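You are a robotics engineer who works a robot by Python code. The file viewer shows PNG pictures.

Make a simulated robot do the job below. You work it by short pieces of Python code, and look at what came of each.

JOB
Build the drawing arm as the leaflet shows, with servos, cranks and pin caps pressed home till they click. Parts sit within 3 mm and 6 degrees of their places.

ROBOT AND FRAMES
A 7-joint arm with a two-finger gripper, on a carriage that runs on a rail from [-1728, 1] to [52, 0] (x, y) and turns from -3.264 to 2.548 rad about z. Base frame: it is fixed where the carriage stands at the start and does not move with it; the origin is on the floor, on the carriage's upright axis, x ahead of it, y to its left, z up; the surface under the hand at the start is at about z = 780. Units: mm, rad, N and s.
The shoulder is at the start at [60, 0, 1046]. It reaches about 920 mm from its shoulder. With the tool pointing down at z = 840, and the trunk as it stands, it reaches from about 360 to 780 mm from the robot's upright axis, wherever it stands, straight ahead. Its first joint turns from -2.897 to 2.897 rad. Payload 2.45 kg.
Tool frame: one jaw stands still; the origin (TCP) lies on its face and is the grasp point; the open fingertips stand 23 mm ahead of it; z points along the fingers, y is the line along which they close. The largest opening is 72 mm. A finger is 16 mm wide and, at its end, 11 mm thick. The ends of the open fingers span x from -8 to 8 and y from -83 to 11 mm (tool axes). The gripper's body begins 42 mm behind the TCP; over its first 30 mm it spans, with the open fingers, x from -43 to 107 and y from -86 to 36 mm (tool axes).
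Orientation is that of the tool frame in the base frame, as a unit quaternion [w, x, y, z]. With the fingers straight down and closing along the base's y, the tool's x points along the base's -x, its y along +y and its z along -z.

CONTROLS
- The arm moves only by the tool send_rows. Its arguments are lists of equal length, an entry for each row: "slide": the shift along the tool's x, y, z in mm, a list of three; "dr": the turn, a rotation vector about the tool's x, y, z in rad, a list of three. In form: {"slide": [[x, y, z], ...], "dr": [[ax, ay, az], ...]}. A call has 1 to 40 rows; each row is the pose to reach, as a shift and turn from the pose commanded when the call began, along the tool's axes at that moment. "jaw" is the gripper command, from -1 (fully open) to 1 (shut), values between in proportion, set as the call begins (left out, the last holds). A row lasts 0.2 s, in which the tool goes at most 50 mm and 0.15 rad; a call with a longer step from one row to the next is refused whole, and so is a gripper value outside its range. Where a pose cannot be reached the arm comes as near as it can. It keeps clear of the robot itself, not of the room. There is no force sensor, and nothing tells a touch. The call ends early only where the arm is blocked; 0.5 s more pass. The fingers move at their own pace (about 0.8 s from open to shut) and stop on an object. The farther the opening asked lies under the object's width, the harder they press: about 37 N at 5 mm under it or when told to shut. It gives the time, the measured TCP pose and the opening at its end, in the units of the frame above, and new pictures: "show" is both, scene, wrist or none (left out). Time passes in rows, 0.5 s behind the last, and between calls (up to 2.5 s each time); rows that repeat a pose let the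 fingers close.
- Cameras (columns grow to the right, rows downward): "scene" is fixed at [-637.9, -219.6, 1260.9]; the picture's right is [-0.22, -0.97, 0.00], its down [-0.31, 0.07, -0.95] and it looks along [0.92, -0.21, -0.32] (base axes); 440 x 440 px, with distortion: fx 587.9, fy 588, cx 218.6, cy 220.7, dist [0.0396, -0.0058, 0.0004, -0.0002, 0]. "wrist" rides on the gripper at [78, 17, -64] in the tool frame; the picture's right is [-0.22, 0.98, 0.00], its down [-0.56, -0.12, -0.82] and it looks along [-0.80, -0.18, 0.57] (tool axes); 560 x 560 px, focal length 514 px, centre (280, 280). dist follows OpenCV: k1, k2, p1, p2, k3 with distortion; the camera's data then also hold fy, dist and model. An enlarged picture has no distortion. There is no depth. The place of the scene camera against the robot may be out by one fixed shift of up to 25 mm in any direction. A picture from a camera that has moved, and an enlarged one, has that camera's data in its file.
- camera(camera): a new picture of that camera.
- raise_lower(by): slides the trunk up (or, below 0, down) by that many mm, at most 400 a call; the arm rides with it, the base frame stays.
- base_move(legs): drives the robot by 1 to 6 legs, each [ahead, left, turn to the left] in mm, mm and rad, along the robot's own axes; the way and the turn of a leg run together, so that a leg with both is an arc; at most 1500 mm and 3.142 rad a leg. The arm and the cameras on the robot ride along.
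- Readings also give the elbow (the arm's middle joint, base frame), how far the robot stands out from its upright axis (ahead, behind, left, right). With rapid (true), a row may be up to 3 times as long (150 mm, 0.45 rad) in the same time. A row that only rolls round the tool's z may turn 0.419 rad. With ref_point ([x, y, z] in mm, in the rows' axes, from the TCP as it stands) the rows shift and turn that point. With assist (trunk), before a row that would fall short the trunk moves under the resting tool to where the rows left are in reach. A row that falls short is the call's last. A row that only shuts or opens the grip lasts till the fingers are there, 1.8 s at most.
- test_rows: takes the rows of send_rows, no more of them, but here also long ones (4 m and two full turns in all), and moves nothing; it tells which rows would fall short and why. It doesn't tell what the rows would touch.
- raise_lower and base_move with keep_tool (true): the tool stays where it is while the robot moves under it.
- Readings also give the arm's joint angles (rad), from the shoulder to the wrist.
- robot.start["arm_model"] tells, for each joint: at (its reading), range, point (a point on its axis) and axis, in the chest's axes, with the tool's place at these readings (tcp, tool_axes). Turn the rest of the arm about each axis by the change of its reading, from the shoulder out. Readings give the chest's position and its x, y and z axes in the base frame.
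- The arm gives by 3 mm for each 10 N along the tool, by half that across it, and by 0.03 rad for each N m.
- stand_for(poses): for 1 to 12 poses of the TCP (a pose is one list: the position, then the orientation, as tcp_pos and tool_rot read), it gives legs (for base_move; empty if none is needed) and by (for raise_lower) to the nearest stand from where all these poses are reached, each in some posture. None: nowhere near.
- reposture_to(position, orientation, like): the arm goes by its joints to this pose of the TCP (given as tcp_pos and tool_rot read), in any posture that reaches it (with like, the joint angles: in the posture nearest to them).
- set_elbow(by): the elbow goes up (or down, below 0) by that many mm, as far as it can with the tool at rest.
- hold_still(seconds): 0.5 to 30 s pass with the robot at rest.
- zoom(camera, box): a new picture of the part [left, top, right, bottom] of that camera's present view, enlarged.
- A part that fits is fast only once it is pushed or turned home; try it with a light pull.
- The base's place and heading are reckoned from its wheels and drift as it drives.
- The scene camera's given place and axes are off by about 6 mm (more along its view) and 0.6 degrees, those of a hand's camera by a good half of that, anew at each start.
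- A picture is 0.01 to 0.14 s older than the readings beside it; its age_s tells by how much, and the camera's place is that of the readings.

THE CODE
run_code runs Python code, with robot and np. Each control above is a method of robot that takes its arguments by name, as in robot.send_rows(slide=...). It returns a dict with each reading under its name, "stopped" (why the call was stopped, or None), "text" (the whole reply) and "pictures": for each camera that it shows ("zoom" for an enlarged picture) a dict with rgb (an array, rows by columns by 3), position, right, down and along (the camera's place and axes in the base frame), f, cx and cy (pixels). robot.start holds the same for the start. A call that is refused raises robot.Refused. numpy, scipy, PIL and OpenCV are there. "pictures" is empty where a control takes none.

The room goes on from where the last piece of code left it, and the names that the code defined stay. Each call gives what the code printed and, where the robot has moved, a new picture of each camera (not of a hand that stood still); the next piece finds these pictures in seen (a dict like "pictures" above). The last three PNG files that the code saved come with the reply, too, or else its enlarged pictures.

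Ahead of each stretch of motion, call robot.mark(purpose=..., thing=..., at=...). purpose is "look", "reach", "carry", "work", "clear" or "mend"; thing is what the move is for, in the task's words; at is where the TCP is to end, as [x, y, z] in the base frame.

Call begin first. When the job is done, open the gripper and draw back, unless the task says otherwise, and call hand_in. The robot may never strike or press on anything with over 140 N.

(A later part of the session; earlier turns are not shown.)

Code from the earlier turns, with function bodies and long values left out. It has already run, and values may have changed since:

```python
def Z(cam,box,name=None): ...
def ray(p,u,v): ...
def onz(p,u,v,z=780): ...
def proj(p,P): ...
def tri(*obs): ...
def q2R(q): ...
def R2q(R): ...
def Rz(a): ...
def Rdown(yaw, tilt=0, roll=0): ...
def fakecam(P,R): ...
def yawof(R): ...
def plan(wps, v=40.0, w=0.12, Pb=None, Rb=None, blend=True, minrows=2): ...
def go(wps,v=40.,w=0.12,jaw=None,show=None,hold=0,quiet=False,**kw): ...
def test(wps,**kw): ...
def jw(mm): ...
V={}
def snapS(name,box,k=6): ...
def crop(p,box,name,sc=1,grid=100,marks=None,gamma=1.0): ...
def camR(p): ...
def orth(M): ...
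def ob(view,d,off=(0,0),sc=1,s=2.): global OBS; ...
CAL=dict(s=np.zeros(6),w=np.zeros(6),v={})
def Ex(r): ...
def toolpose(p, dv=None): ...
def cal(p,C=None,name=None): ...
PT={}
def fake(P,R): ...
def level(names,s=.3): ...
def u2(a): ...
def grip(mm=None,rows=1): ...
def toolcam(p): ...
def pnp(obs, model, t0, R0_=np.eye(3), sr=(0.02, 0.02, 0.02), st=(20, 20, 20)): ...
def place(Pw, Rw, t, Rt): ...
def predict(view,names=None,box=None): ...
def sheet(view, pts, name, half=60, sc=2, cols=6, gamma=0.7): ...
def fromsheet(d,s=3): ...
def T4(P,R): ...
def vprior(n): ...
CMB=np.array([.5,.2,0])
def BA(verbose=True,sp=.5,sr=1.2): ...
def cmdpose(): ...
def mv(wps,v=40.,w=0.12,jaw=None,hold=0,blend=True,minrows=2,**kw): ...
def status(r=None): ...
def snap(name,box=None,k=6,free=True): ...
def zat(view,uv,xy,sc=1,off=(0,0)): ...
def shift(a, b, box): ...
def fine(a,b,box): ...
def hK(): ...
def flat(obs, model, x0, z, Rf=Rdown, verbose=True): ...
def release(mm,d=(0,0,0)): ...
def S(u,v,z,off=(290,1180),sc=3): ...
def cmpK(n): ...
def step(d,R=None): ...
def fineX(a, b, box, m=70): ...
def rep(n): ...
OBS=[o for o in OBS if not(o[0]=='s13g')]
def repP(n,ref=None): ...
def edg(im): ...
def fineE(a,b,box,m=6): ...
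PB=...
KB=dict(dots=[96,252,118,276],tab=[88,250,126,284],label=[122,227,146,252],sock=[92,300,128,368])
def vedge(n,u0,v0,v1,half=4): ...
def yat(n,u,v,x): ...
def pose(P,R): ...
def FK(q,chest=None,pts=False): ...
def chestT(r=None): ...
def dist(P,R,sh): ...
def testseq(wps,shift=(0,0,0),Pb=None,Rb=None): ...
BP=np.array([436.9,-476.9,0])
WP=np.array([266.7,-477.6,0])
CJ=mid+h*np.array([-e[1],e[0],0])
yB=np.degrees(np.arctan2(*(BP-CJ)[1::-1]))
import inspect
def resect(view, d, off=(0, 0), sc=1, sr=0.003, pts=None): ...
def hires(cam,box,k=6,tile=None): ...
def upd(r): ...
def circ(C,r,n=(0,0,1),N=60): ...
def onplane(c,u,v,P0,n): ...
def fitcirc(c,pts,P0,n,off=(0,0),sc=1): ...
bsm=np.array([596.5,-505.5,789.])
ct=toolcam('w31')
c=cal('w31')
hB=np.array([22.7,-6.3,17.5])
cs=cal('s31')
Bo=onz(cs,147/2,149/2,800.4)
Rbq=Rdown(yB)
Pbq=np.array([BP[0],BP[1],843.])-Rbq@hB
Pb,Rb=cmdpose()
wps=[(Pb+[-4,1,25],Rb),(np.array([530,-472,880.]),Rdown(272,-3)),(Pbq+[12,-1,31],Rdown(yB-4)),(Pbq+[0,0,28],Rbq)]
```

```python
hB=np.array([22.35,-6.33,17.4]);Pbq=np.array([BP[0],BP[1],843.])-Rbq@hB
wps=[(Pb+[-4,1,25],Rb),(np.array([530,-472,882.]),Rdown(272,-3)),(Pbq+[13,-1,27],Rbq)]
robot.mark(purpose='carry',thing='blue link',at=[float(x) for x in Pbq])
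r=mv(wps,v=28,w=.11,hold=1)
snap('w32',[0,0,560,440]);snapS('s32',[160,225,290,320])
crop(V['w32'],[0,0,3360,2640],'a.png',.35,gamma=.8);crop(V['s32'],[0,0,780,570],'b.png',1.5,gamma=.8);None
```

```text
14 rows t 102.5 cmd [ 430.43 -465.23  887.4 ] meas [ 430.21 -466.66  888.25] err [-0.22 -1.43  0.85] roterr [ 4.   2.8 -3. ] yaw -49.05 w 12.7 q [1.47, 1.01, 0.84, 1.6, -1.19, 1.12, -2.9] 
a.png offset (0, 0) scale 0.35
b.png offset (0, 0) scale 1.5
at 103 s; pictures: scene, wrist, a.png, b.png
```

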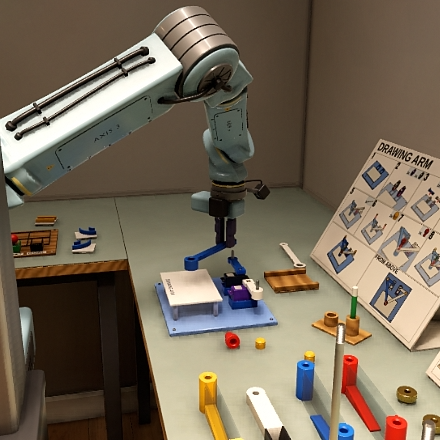

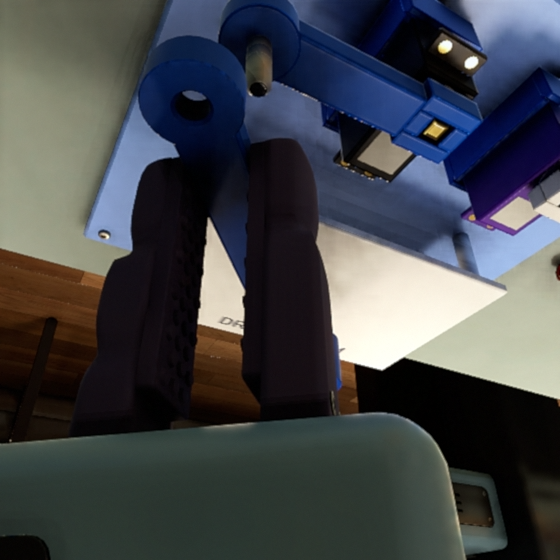

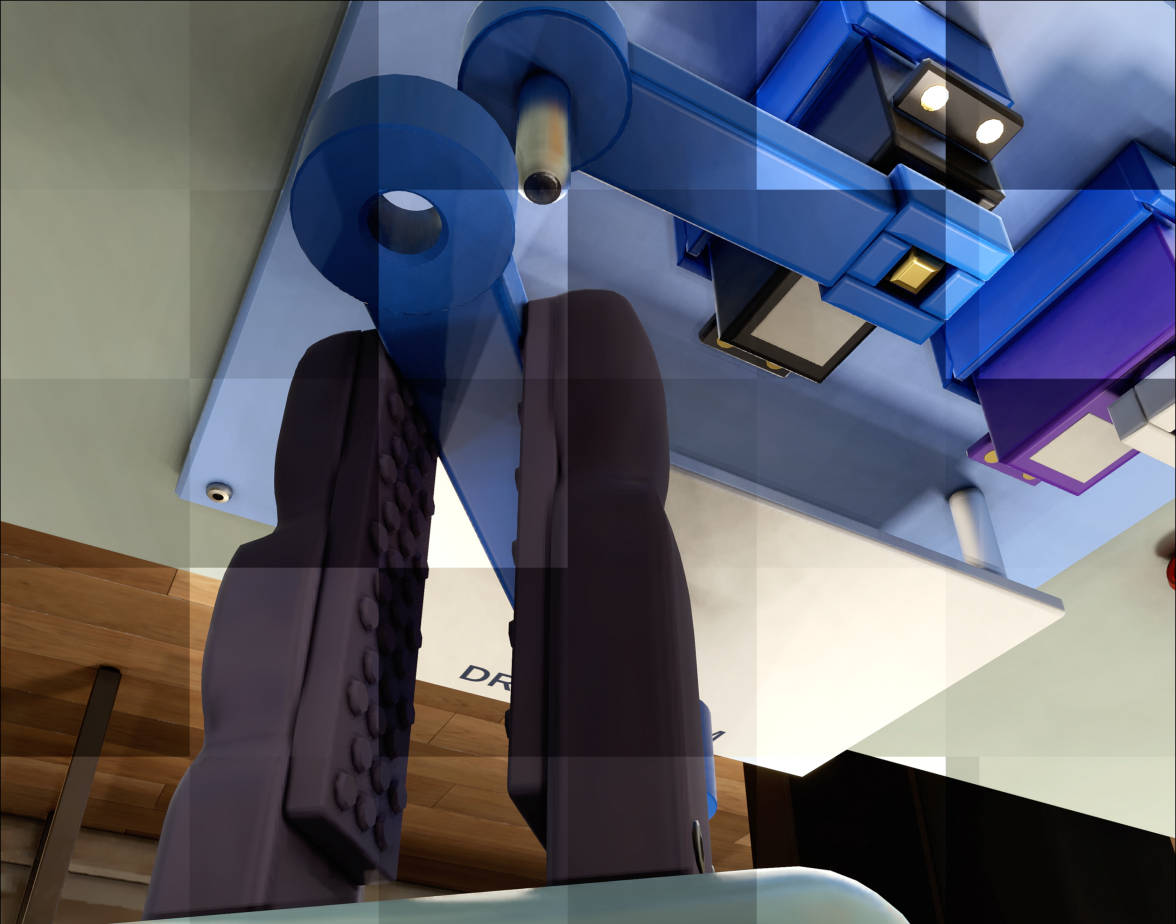

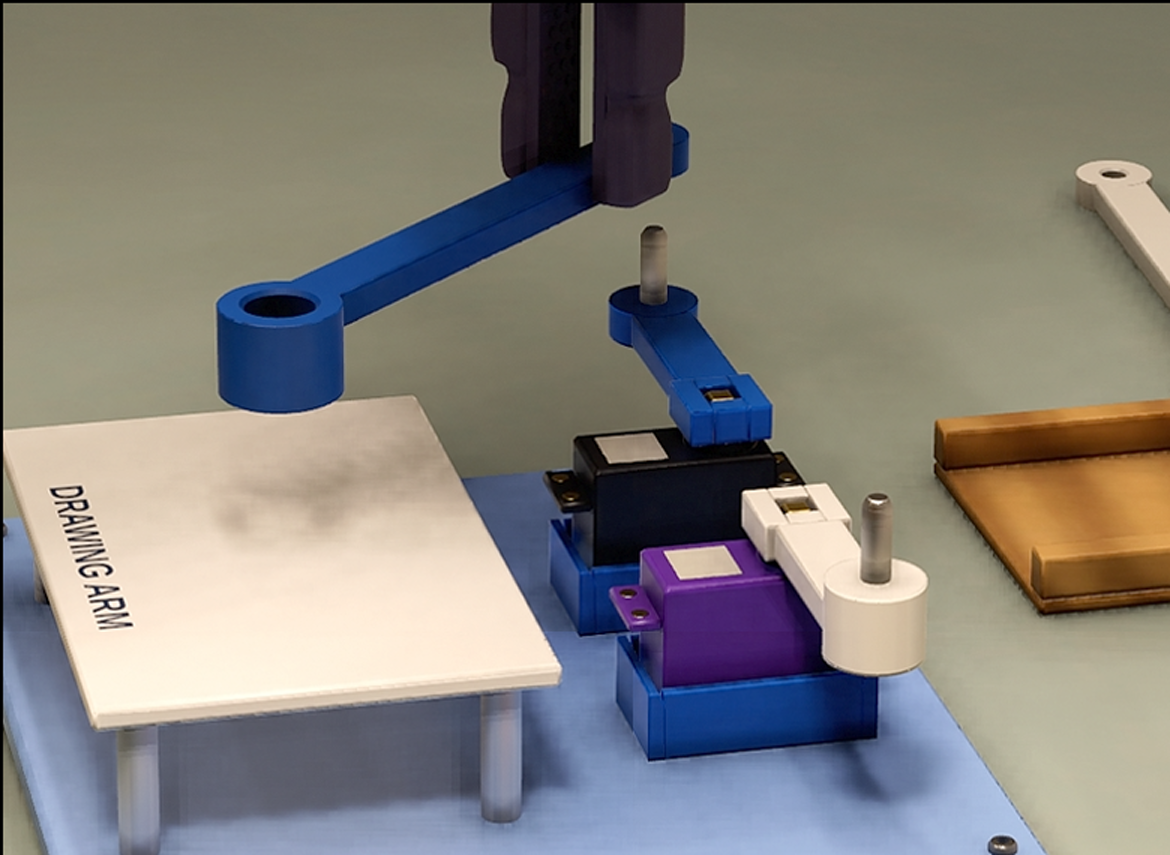

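```python
PT['Bpin']=np.array([BP[0],BP[1],852.3])
pts=predict('w32',['Kl1','Kl2','Kl4','Pl1','Pl2','Pl4','papNR','papNL','Kd4','Kshaft','Kd1','Kd2','Pd1','Pd2','Bpin'])
sheet('w32',pts,'a.png',half=60,sc=2,cols=5)
crop(V['w32'],[750,0,1900,1000],'b.png',1,gamma=.7);None
```

```text
{'Kl1': (120, 120), 'Kl2': (360, 120), 'Kl4': (600, 120), 'Pl1': (840, 120), 'Pl2': (1080, 120), 'Pl4': (120, 360), 'papNR': (360, 360), 'papNL': (600, 360), 'Kd4': (840, 360), 'Kshaft': (1080, 360), 'Kd1': (120, 600), 'Kd2': (360, 600), 'Pd1': (600, 600), 'Pd2': (840, 600), 'Bpin': (1080, 600)}
b.png offset (750, 0) scale 1
at 103 s; pictures: a.png, b.png
```

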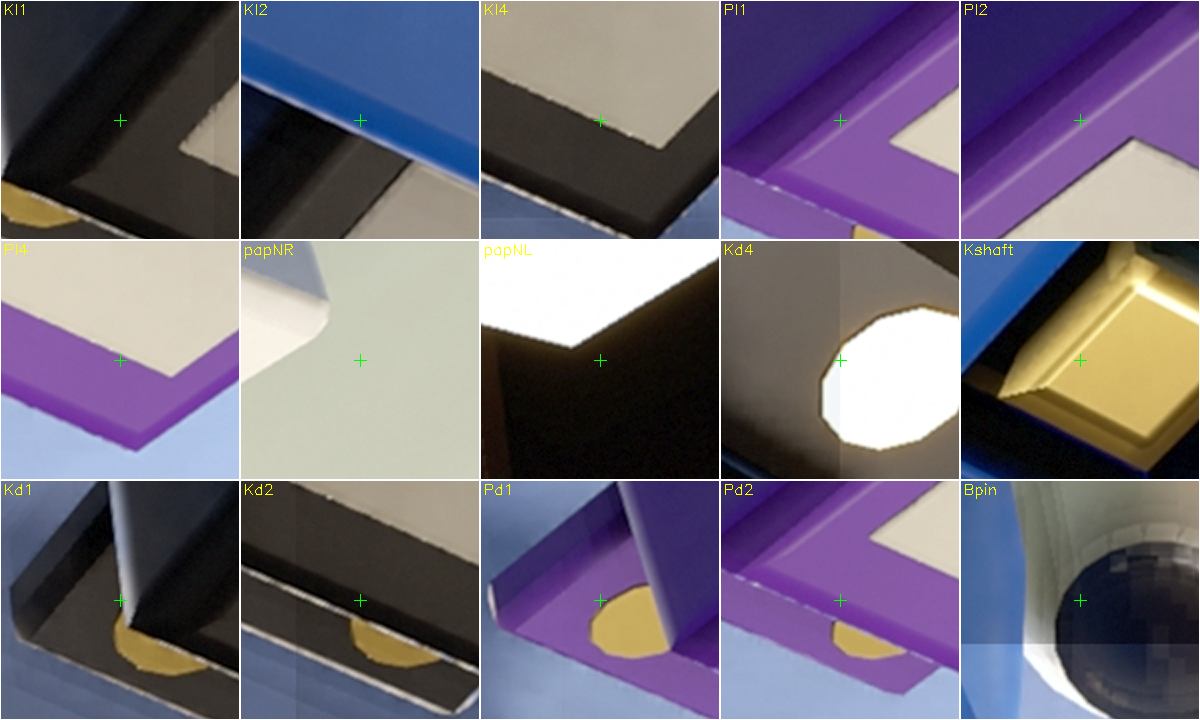

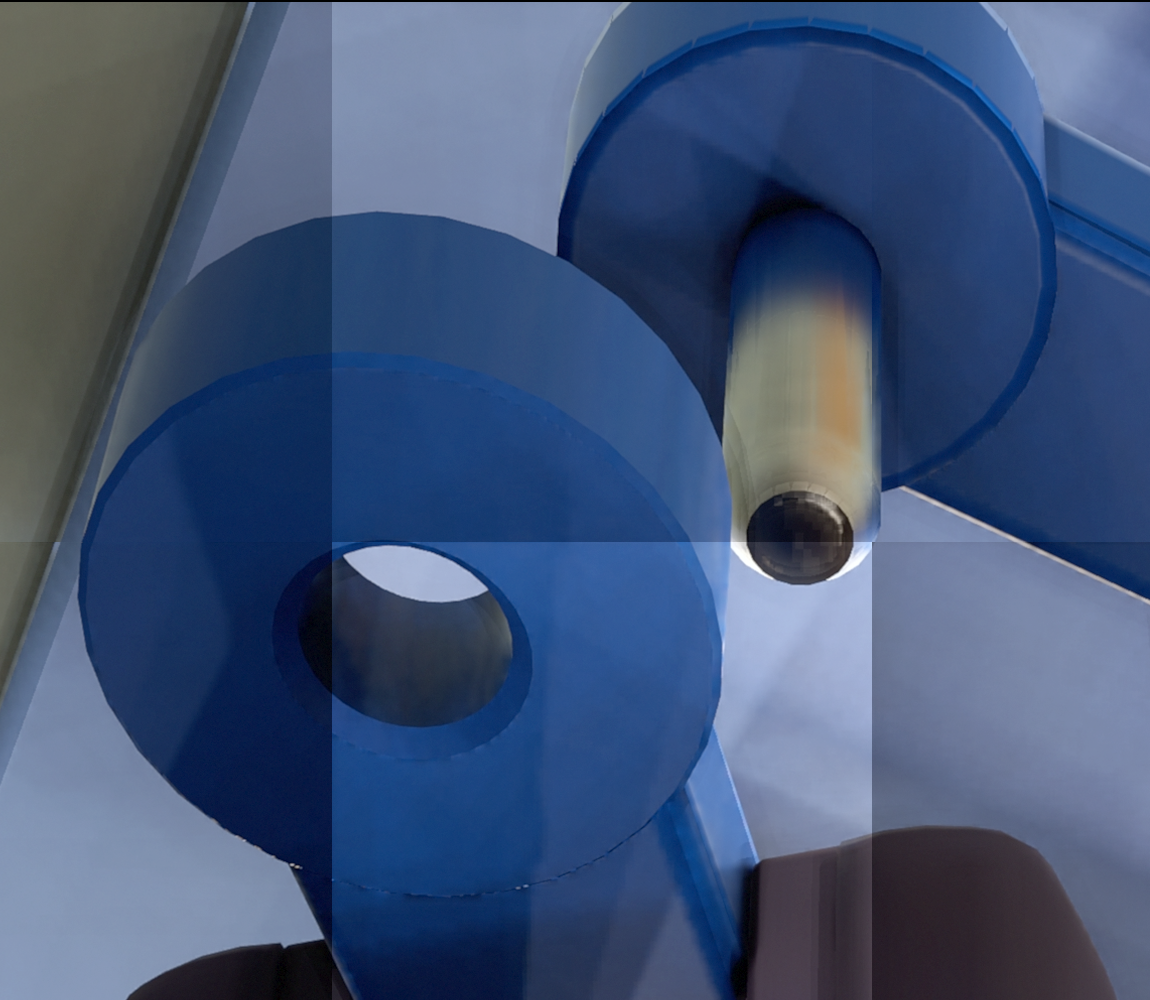

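```python
fromsheet({'Kl1':(179,148),'Kl4':(662,149),'Pl1':(889,142),'Pl2':(1133,140),'Pl4':(172,377),'Kd4':(900,378),'Kshaft':(1141,360),'Pd1':(641,622),'papNR':(325,322),'papNL':(572,347)})
dd={o[1]:o[2:4] for o in OBS if o[0]=='w32' and not o[1].startswith('pap')}
x=resect('w32',dd,sr=4e-3)
ob('w32',{'Bpin':(801,538)},(750,0))
ob('s32',{'Bpin':(653,229)},sc=1.5,s=1)
ob('s30',{'Bpin':(588,366)},sc=3,s=1)
BA(False)
c=cal('w32');print(c['P'],V['w32']['cmd'][:3,3]+CMB,CAL['v']['w32']-vprior('w32'),PT['Bpin'],PT['papNR'],PT['papNL'],PT['Kshaft'])
ct=toolcam('w32')
for z in (852.3,851,853):
    X=onz(c,750+801,538,z);print(X,c['R'].T@(X-c['P']))
Cd,_=fitcirc(c,[(558,245),(806,22),(1056,265),(950,462),(640,75),(1010,105)],[0,0,834.6],[0,0,1.],(750,0))
hh,_=fitcirc(ct,[(273,635),(380,540),(532,660),(430,761)],[0,0,17.4],[0,0,1.],(750,0))
print('hole world',c['P']+c['R']@hh, 'tilt',c['R'][2])
cs=cal('s32');print('boss',onz(cs,280/1.5,301/1.5,(c['P']+c['R']@(hh-[130,0,0]))[2]),c['P']+c['R']@(hh-[130,0,0]))
```

```text
shift [ 1.46  0.85 -0.32] rot mrad [-7.48 -0.94 -0.7 ] sd [0.24 0.33 0.48] [4.16 2.7  1.57] 
res [-1. -3. -4. -4.  1. -1. -0. -1. -1.  1. -1.  0.  2.  8.  3. -0.]
true tool [ 431.74 -465.33  887.65] yaw -49.02719298143029
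cost 74.0 n 387 scene [11.28 17.02  8.53 15.02  1.74 -3.45] wrist [0.24 4.45 0.52 3.22 8.29 3.69] sd [0.18 0.17 0.23 0.87 0.92 0.93]
  big w0 papNR [0.47 1.48]
[ 431.42 -465.78  887.52] [ 430.43 -465.23  887.4 ] [ 1.13  0.4  -0.45  0.17  0.69 -0.15] [ 436.55 -476.82  852.35] [ 281.67 -418.82  823.37] [ 281.31 -327.69  823.64] [ 381.71 -477.85  834.98]
[ 436.53 -476.81  852.3 ] [11.8   3.37 35.18]
[ 436.14 -475.99  851.  ] [10.94  3.12 36.48]
[ 436.74 -477.24  853.  ] [12.27  3.5  34.48]
centre [ 436.34 -476.67  834.6 ] D 20.08 res [-0.   -0.15 -0.25  0.08  0.04  0.28]
centre [22.27 -6.41 17.4 ] D 8.03 res [-0.03  0.04 -0.03  0.03]
hole world [ 450.83 -478.33  870.04] tilt [-0.  0. -1.]
boss [ 366.3  -380.07  870.5 ] [ 365.5  -380.25  870.5 ]
at 103 s; pictures: none, as the robot has not moved
```

```python
Pb,Rb=cmdpose()
r=mv([(Pb+[-12,1.3,-2.5],Rb),(Pb+[-14.4,1.55,-7.5],Rb)],v=8,hold=2)
snap('w33',[0,0,560,440]);snapS('s33',[160,225,290,320])
pts=predict('w33',['Kl1','Kl2','Kl4','Pl1','Pl2','Pl4','papNR','papNL','Kd4','Kshaft','Pd1','Bpin'])
sheet('w33',pts,'a.png',half=60,sc=2,cols=5)
crop(V['w33'],[750,0,1900,1000],'b.png',1,gamma=.7);crop(V['s33'],[330,60,540,270],'c.png',4,gamma=.8);None
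```

```text
6 rows t 103.8 cmd [ 416.03 -463.68  879.9 ] meas [ 416.14 -465.42  880.54] err [ 0.11 -1.74  0.64] roterr [ 2.2  2.9 -5.5] yaw -49.19 w 12.7 q [1.49, 1.01, 0.83, 1.64, -1.19, 1.08, -2.88] 
{'Kl1': (120, 120), 'Kl2': (360, 120), 'Kl4': (600, 120), 'Pl1': (840, 120), 'Pl2': (1080, 120), 'Pl4': (120, 360), 'papNR': (360, 360), 'papNL': (600, 360), 'Kd4': (840, 360), 'Kshaft': (1080, 360), 'Pd1': (120, 600), 'Bpin': (360, 600)}
b.png offset (750, 0) scale 1
c.png offset (330, 60) scale 4
at 104 s; pictures: scene, wrist, a.png, b.png, c.png
```

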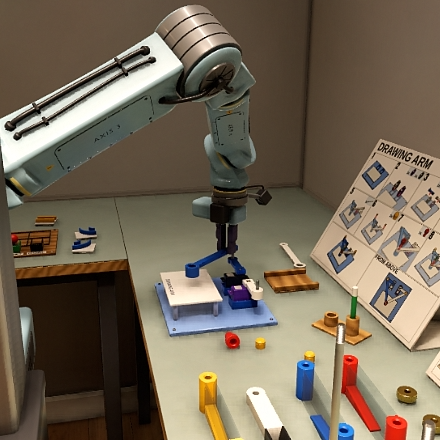

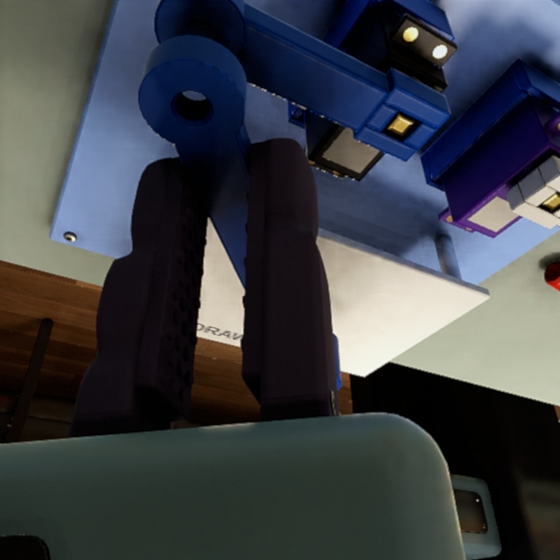

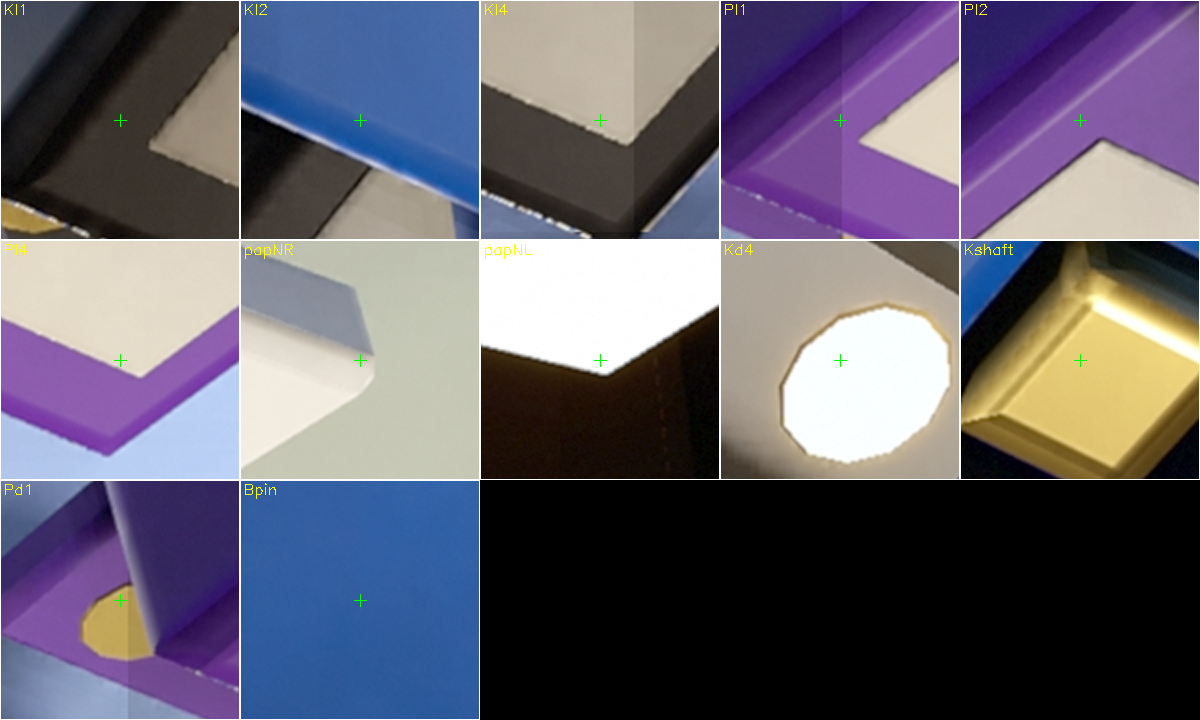

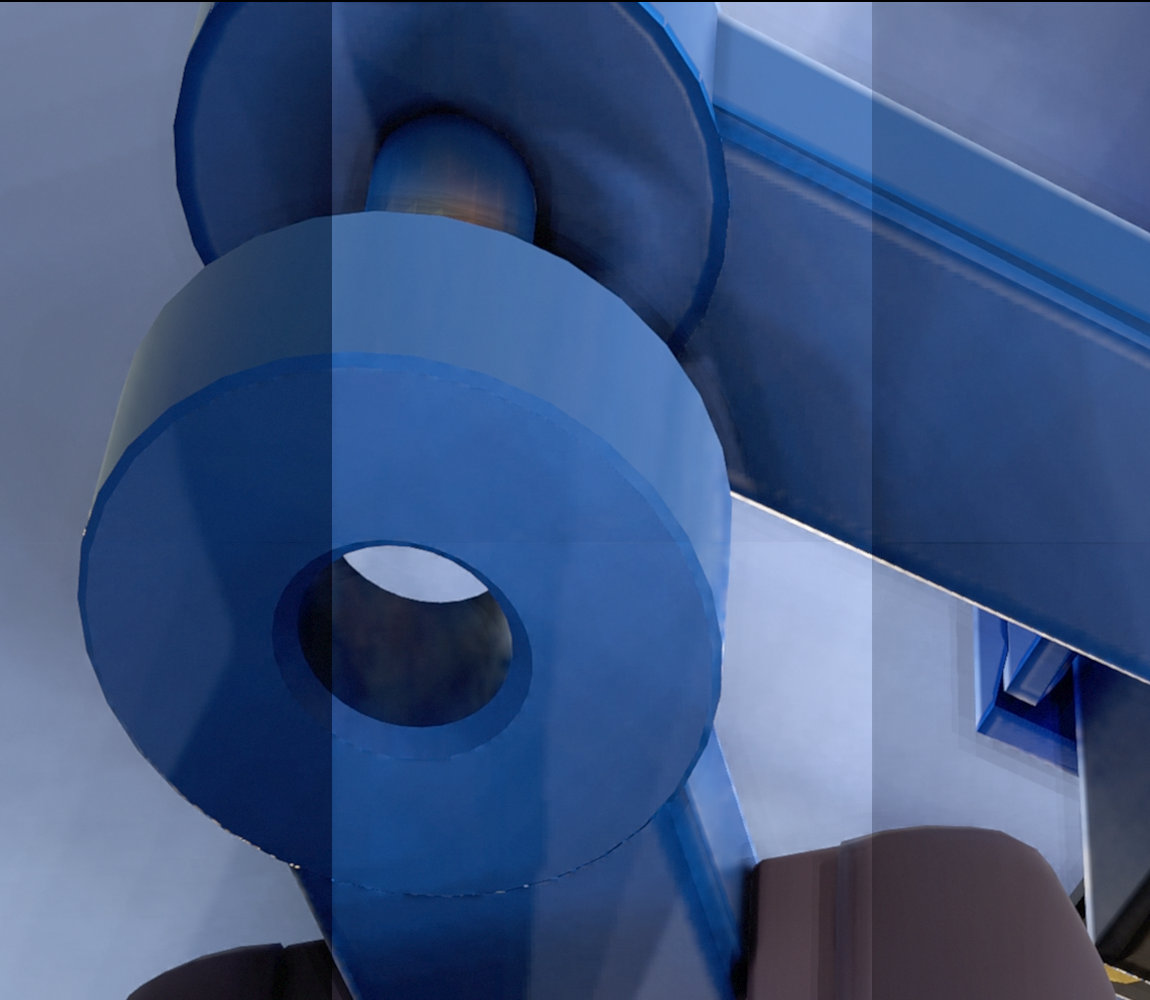

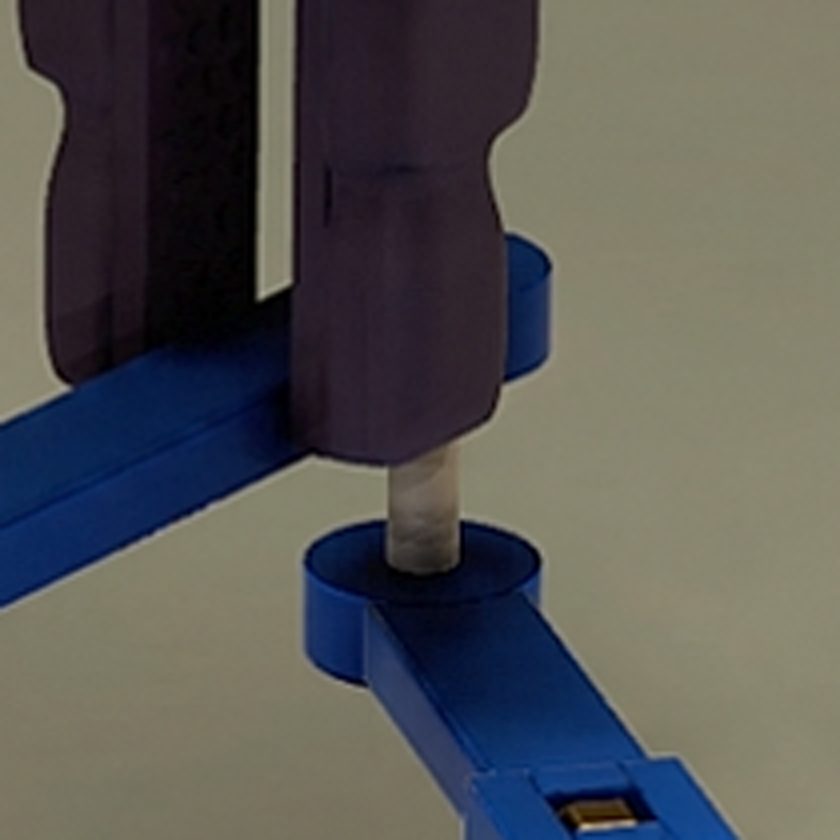

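```python
fromsheet({'Kl1':(149,147),'Kl4':(629,146),'Pl1':(858,141),'Pl2':(1102,140),'Pl4':(141,378),'Kd4':(865,384),'Kshaft':(1106,380),'papNR':(371,381),'papNL':(606,375)})
BA(False)
c=cal('w33');print(c['P'],V['w33']['cmd'][:3,3]+CMB,CAL['v']['w33']-vprior('w33'),PT['Bpin'])
Cd,_=fitcirc(c,[(174,125),(198,12),(205,264),(730,190),(672,345),(650,15)],[0,0,834.6],[0,0,1.],(750,0))
Cp,_=fitcirc(c,[(372,168),(445,113),(530,175),(400,128),(495,130)],[0,0,835],[0,0,1.],(750,0))
for z in (0,8): print('hole world',c['P']+c['R']@(hh+[0,0,z]))
print('tilt',c['R'][2]*1e3)
cs=cal('s33')
def silh(cam,C,r):
    d=np.array(C)-cam['position'];s=np.cross(d,[0,0,1]);s/=np.linalg.norm(s);return proj(cam,C-r*s),proj(cam,C+r*s)
H=c['P']+c['R']@(hh+[0,0,4])
print([(np.array(u)-[330,60])*4 for u in silh(cs,H,10)],[(np.array(u)-[330,60])*4 for u in silh(cs,np.array([436.45,-476.75,831]),10)])
print(onz(cal('w32'),750+801,538,852.3))
```

```text
cost 77.2 n 405 scene [11.4  16.93  8.65 14.88  1.71 -3.39] wrist [0.22 4.41 0.55 3.31 8.33 3.61] sd [0.18 0.17 0.23 0.86 0.91 0.92]
  big w0 papNR [0.53 1.52]
[ 416.67 -464.83  879.94] [ 416.03 -463.68  879.9 ] [ 0.57  0.01 -0.38  0.06  0.42 -0.24] [ 436.47 -476.82  852.37]
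centre [ 436.56 -476.6   834.6 ] D 19.91 res [-0.1   0.15 -0.    0.19 -0.06 -0.17]
centre [ 436.4  -476.54  835.  ] D 5.91 res [ 0.02  0.02 -0.01 -0.04  0.  ]
hole world [ 436.05 -477.44  862.46]
hole world [ 436.03 -477.42  854.46]
tilt [  -3.19    1.14 -999.99]
[array([312.41, 300.42]), array([553.79, 303.61])] [array([300.49, 607.66]), array([540.08, 610.89])]
[ 436.44 -476.79  852.3 ]
at 104 s; pictures: none, as the robot has not moved
```

```python
Pb,Rb=cmdpose()
r=mv([(Pb+[.35,.65,-1.5],Rb),(Pb+[.35,.65,-9],Rb)],v=3,hold=2)
snap('w34',[0,0,560,440],free=False);snapS('s34',[205,235,278,308])
pts=predict('w34',['Kl1','Kl4','Pl1','Pl2','Pl4','papNR','papNL','Kd4','Kshaft','Bpin'])
sheet('w34',pts,'a.png',half=60,sc=2,cols=5)
crop(V['w34'],[750,0,1900,1000],'b.png',1,gamma=.7);crop(V['s34'],[60,0,270,210],'c.png',4,gamma=.8)
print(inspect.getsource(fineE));print(KB,PB)
for b in KB: print(fineE('s15g','s34',b,20))
```

```text
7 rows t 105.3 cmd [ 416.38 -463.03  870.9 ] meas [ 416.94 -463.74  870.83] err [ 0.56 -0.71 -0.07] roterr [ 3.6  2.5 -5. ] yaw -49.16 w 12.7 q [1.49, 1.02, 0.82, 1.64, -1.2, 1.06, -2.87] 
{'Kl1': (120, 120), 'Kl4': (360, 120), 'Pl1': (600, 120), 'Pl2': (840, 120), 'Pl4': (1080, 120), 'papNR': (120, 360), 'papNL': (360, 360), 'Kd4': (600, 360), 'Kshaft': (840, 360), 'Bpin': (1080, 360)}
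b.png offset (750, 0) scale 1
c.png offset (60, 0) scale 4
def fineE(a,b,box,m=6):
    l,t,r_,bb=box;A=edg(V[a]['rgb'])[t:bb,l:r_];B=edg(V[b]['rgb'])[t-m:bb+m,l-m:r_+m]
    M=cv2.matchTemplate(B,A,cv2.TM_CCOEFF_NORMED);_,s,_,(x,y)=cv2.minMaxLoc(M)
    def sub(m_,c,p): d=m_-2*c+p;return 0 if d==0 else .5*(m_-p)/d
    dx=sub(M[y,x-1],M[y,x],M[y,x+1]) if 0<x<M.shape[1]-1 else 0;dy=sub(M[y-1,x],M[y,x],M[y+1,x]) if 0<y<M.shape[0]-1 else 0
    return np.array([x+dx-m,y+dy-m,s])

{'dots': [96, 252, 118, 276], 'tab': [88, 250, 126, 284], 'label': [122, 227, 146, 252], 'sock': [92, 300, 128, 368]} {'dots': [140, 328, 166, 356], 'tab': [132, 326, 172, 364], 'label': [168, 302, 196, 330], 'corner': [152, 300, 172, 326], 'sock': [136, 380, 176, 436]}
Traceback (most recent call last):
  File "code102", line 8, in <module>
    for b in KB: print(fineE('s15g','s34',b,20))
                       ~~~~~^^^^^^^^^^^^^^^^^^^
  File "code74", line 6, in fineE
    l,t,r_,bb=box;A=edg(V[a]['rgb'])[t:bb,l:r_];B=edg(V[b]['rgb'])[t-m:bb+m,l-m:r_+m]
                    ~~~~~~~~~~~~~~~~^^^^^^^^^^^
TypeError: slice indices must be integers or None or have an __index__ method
at 105 s; pictures: scene, wrist, a.png, b.png, c.png
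```

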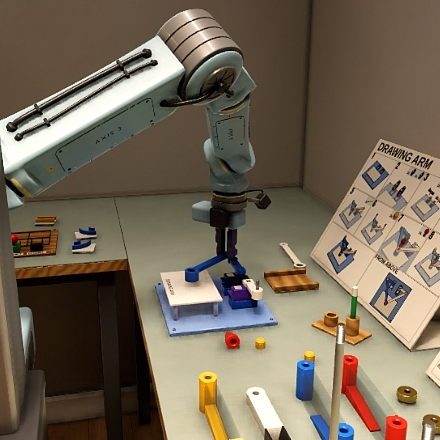

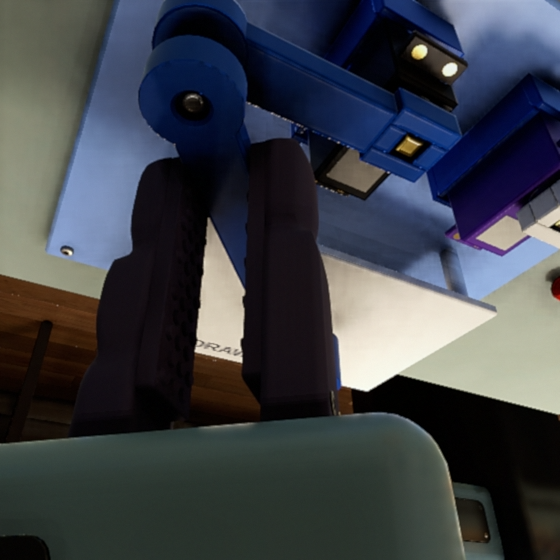

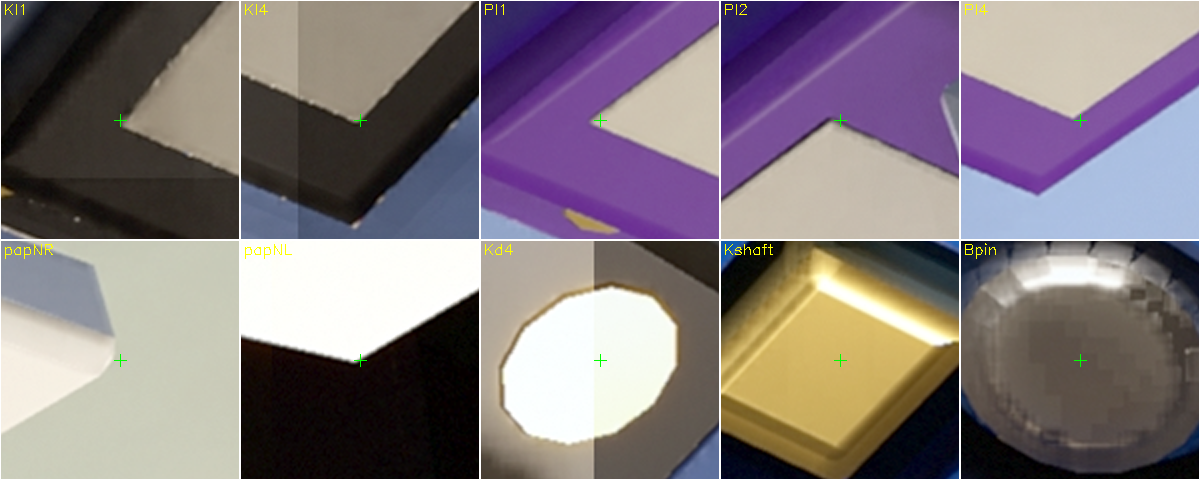

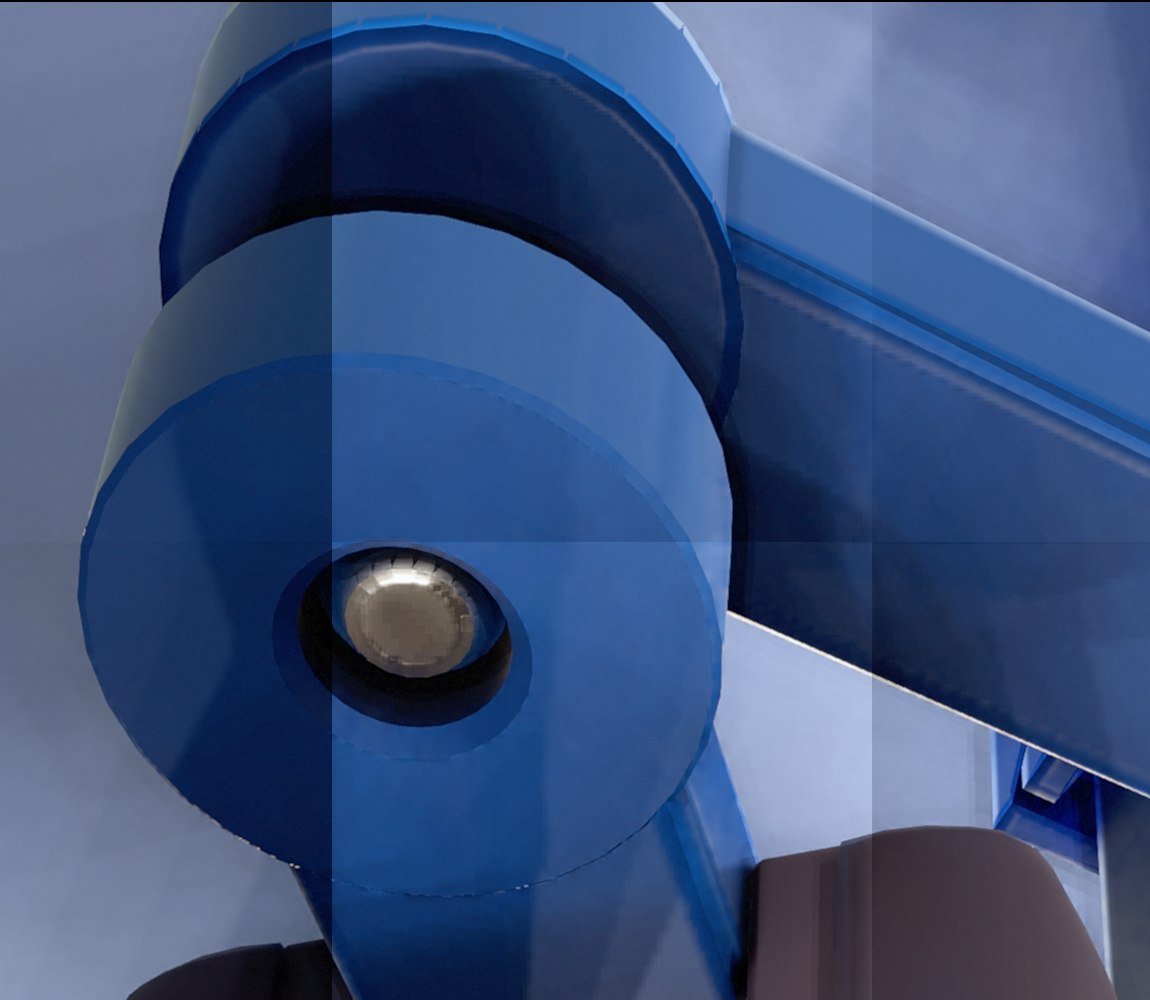

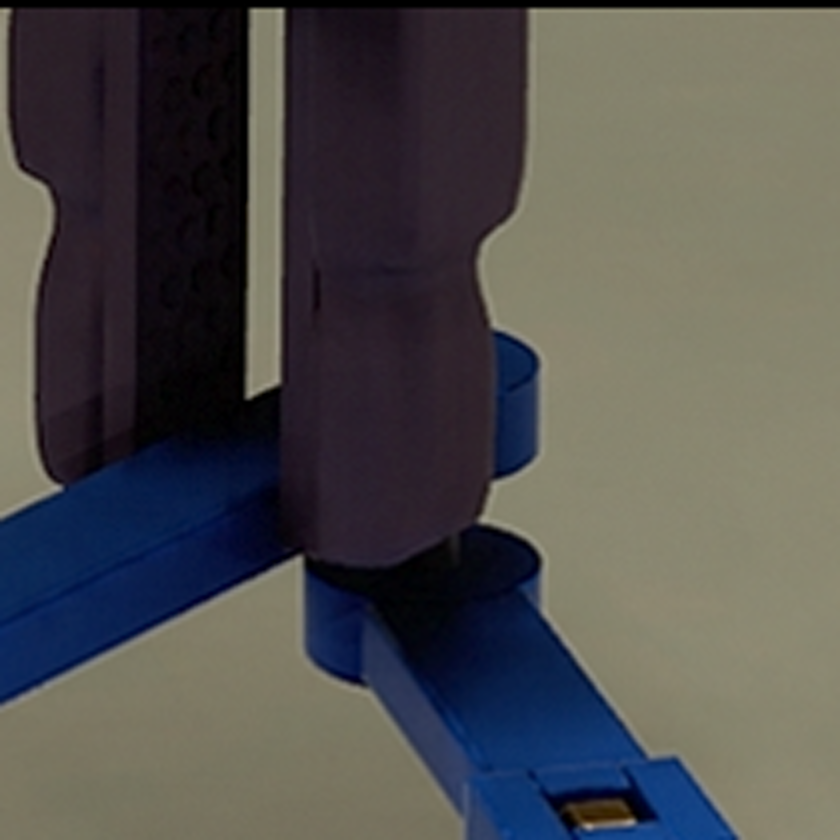

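```python
def seat(n,ref='s15g'):
    for nm,B in(('K',KB),('P',PB)):
        print(nm,{k:fineE(ref,n,b,20).round(2).tolist() for k,b in B.items()})
seat('s34')
fromsheet({'Kl1':(121,126),'Kl4':(360,124),'Pl1':(590,121),'Pl2':(834,119),'Pl4':(1074,119),'Kd4':(589,365),'Kshaft':(829,366),'papNR':(111,362),'papNL':(358,363),'Bpin':(1086,368)})
BA(False)
c=cal('w34');print(c['P'],V['w34']['cmd'][:3,3]+CMB,PT['Bpin'])
for z in (0,8): print('hole world',c['P']+c['R']@(hh+[0,0,z]))
print('boss bottom',c['P']+c['R']@(hh+[-130,0,19]),'tilt',c['R'][2]*1e3)
Cd,_=fitcirc(c,[(160,250),(240,82),(430,25),(620,90),(742,320),(725,420)],[0,0,834.6],[0,0,1.],(750,0))
```

```text
K {'dots': [0.72, 0.16, 0.9], 'tab': [0.52, 0.05, 0.89], 'label': [0.21, 0.1, 0.93], 'sock': [0.08, 0.02, 0.93]}
P {'dots': [0.07, 0.03, 0.98], 'tab': [0.02, 0.04, 0.97], 'label': [0.04, 0.1, 0.99], 'corner': [0.02, 0.17, 0.98], 'sock': [0.01, 0.05, 0.99]}
cost 78.8 n 425 scene [11.43 16.87  8.67 14.83  1.65 -3.33] wrist [0.22 4.4  0.54 3.41 8.4  3.61] sd [0.18 0.17 0.23 0.86 0.91 0.91]
  big w0 papNR [0.54 1.54]
[ 417.04 -463.97  871.03] [ 416.38 -463.03  870.9 ] [ 436.42 -476.8   852.35]
hole world [ 436.42 -476.57  853.55]
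hole world [ 436.39 -476.55  845.55]
boss bottom [ 351.23 -378.28  835.03] tilt [  -3.73    0.92 -999.99]
centre [ 436.32 -476.43  834.6 ] D 19.98 res [-0.01  0.05 -0.08  0.07 -0.04  0.02]
at 105 s; pictures: none, as the robot has not moved
```

```python
Pb,Rb=cmdpose()
r=mv([(Pb+[0,0,-9.7],Rb)],v=4,hold=2)
snap('w35',[100,0,460,200],free=False);snapS('s35',[205,235,278,308]);seat('s35')
robot.mark(purpose='clear',thing='blue link',at=[float(x) for x in Pb+[0,0,25]])
r=release(26,Rb[:,1]*1.2)
snap('w36',[0,0,560,440]);snapS('s36',[205,235,278,308]);seat('s36');snapS('s36b',[160,225,290,320])
crop(V['w36'],[0,0,3360,2640],'a.png',.35,gamma=.8);crop(V['s36b'],[0,0,780,570],'b.png',1.5,gamma=.8);None
```

```text
6 rows t 106.6 cmd [ 416.38 -463.03  861.2 ] meas [ 416.59 -463.66  861.56] err [ 0.21 -0.63  0.36] roterr [ 2.9  2.5 -5.1] yaw -49.17 w 12.7 q [1.48, 1.04, 0.81, 1.64, -1.21, 1.04, -2.86] 
K {'dots': [0.72, 0.16, 0.88], 'tab': [0.47, 0.0, 0.87], 'label': [0.07, 0.12, 0.95], 'sock': [0.07, 0.0, 0.92]}
P {'dots': [0.07, 0.03, 0.98], 'tab': [0.01, 0.04, 0.97], 'label': [0.03, 0.1, 0.99], 'corner': [0.03, 0.18, 0.98], 'sock': [0.01, 0.05, 0.99]}
t 107.1 cmd [ 415.48 -463.82  861.2 ] meas [ 415.9  -463.77  860.22] err [ 0.42  0.05 -0.98] roterr [ 3.   2.8 -4.3] yaw -49.12 w 25.5 q [1.48, 1.03, 0.81, 1.65, -1.21, 1.04, -2.85] 
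K {'dots': [0.69, 0.14, 0.88], 'tab': [0.48, -0.01, 0.88], 'label': [0.18, 0.07, 0.95], 'sock': [0.07, -0.0, 0.92]}
P {'dots': [0.07, 0.03, 0.98], 'tab': [0.02, 0.04, 0.97], 'label': [0.03, 0.1, 0.99], 'corner': [0.03, 0.17, 0.98], 'sock': [0.01, 0.05, 0.99]}
a.png offset (0, 0) scale 0.35
b.png offset (0, 0) scale 1.5
at 107 s; pictures: scene, wrist, a.png, b.png
```

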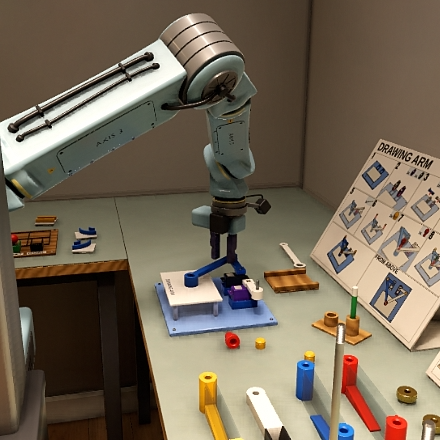

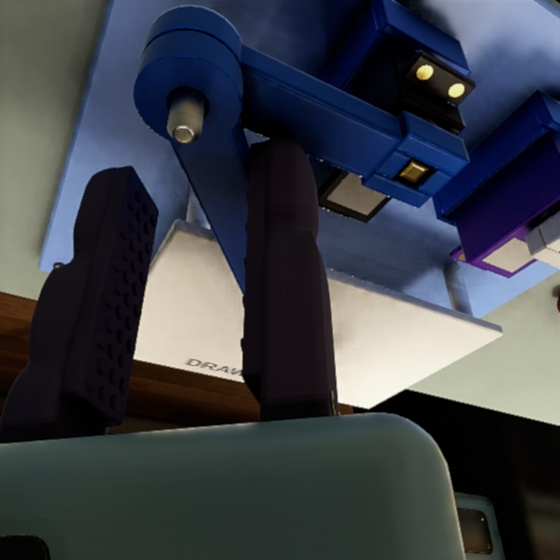

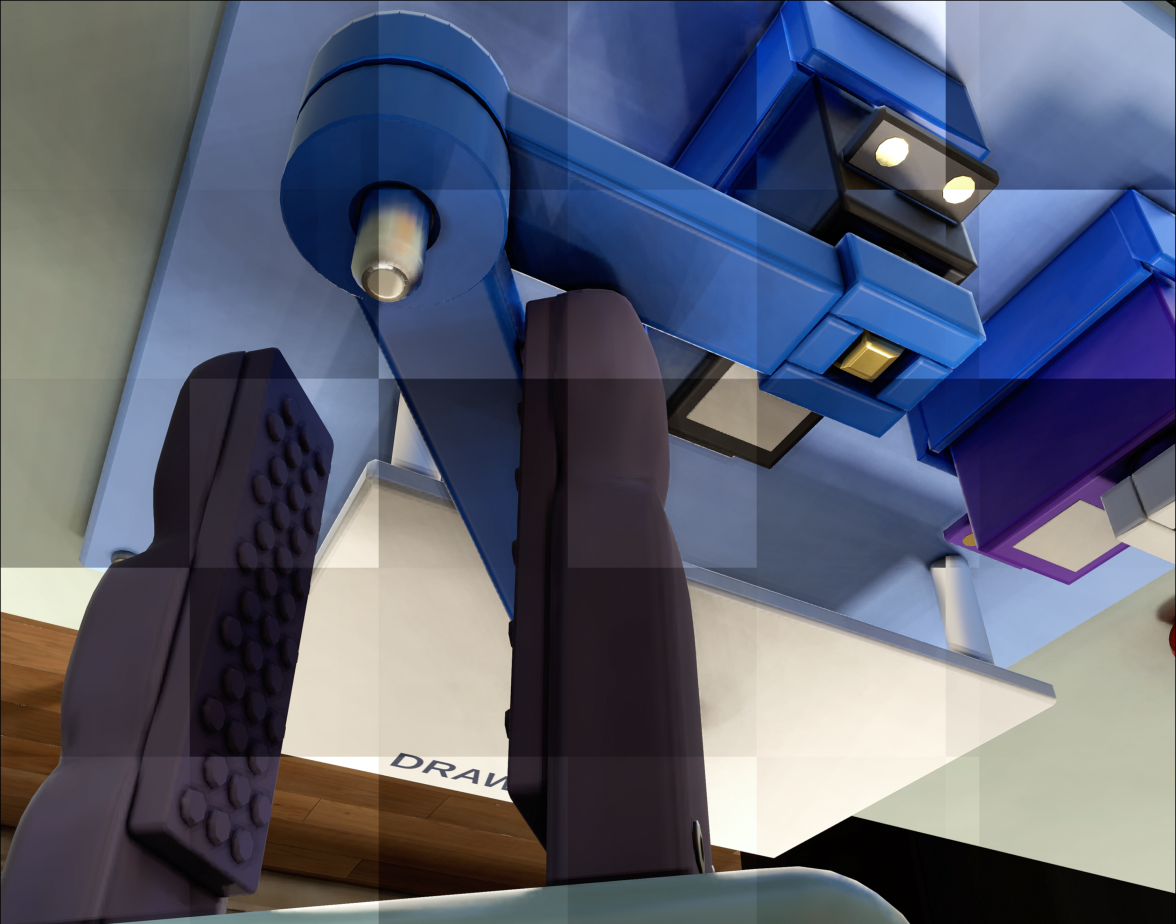

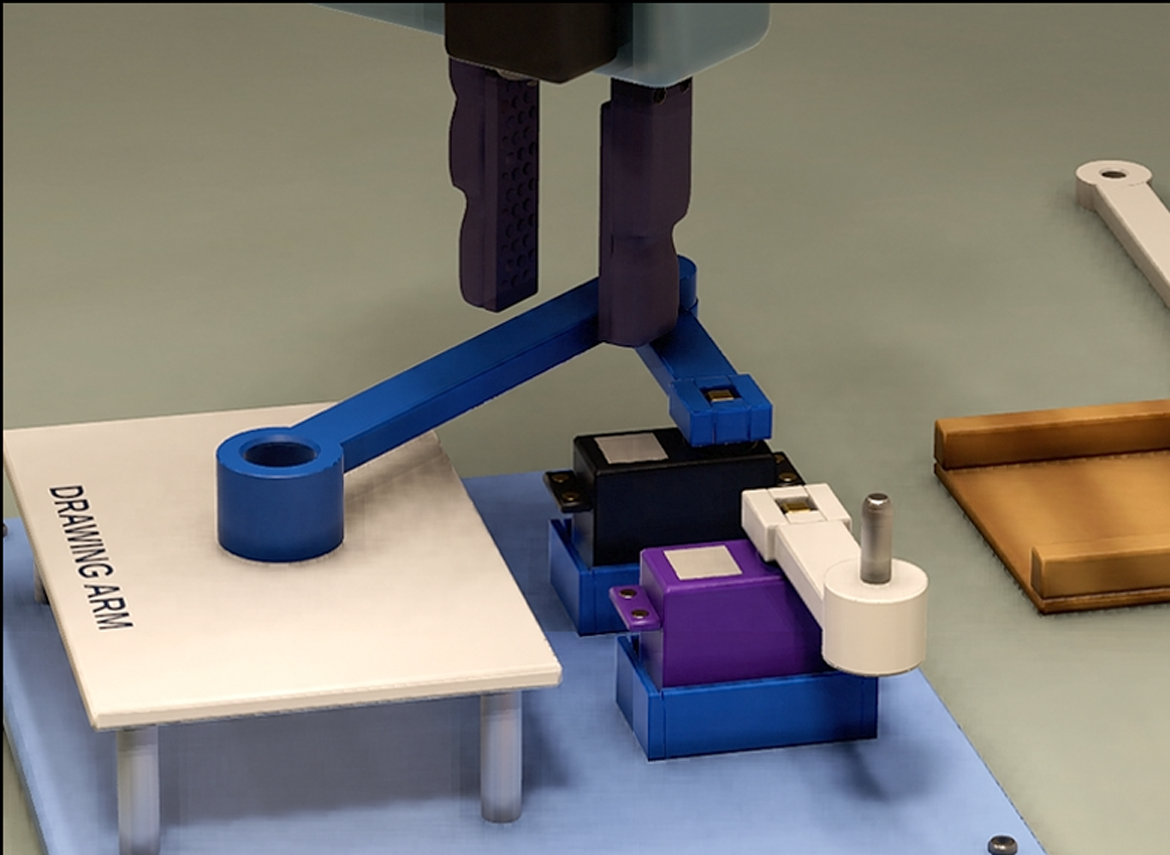

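```python
snapS('s36h',[180,170,290,250])
def boxlines(lo,hi):
    L=[];lo=np.array(lo,float);hi=np.array(hi,float)
    for a in range(3):
        for i in (0,1):
            for j in (0,1):
                p=lo.copy();b,c_=[k for k in range(3) if k!=a];p[b]=(lo,hi)[i][b];p[c_]=(lo,hi)[j][c_];q=p.copy();q[a]=hi[a];L.append(np.array([p,q]))
    return L
c=cal('w36');cs=cal('s36h')
mk=[proj(cs,l@c['R'].T+c['P']) for l in boxlines([-43,-86,-72],[43,36,-42])]
crop(V['s36h'],[0,0,660,480],'a.png',1.8,marks=mk,gamma=.7)
c=cal('w27');cs=cal('t0')
mk=[proj(cs,l@c['R'].T+c['P']) for l in boxlines([-43,-86,-72],[43,36,-42])]
crop(V['t0'],[440,200,740,460],'b.png',3.5,marks=mk,gamma=.7);None
```

```text
a.png offset (0, 0) scale 1.8
b.png offset (440, 200) scale 3.5
at 107 s; pictures: a.png, b.png
```

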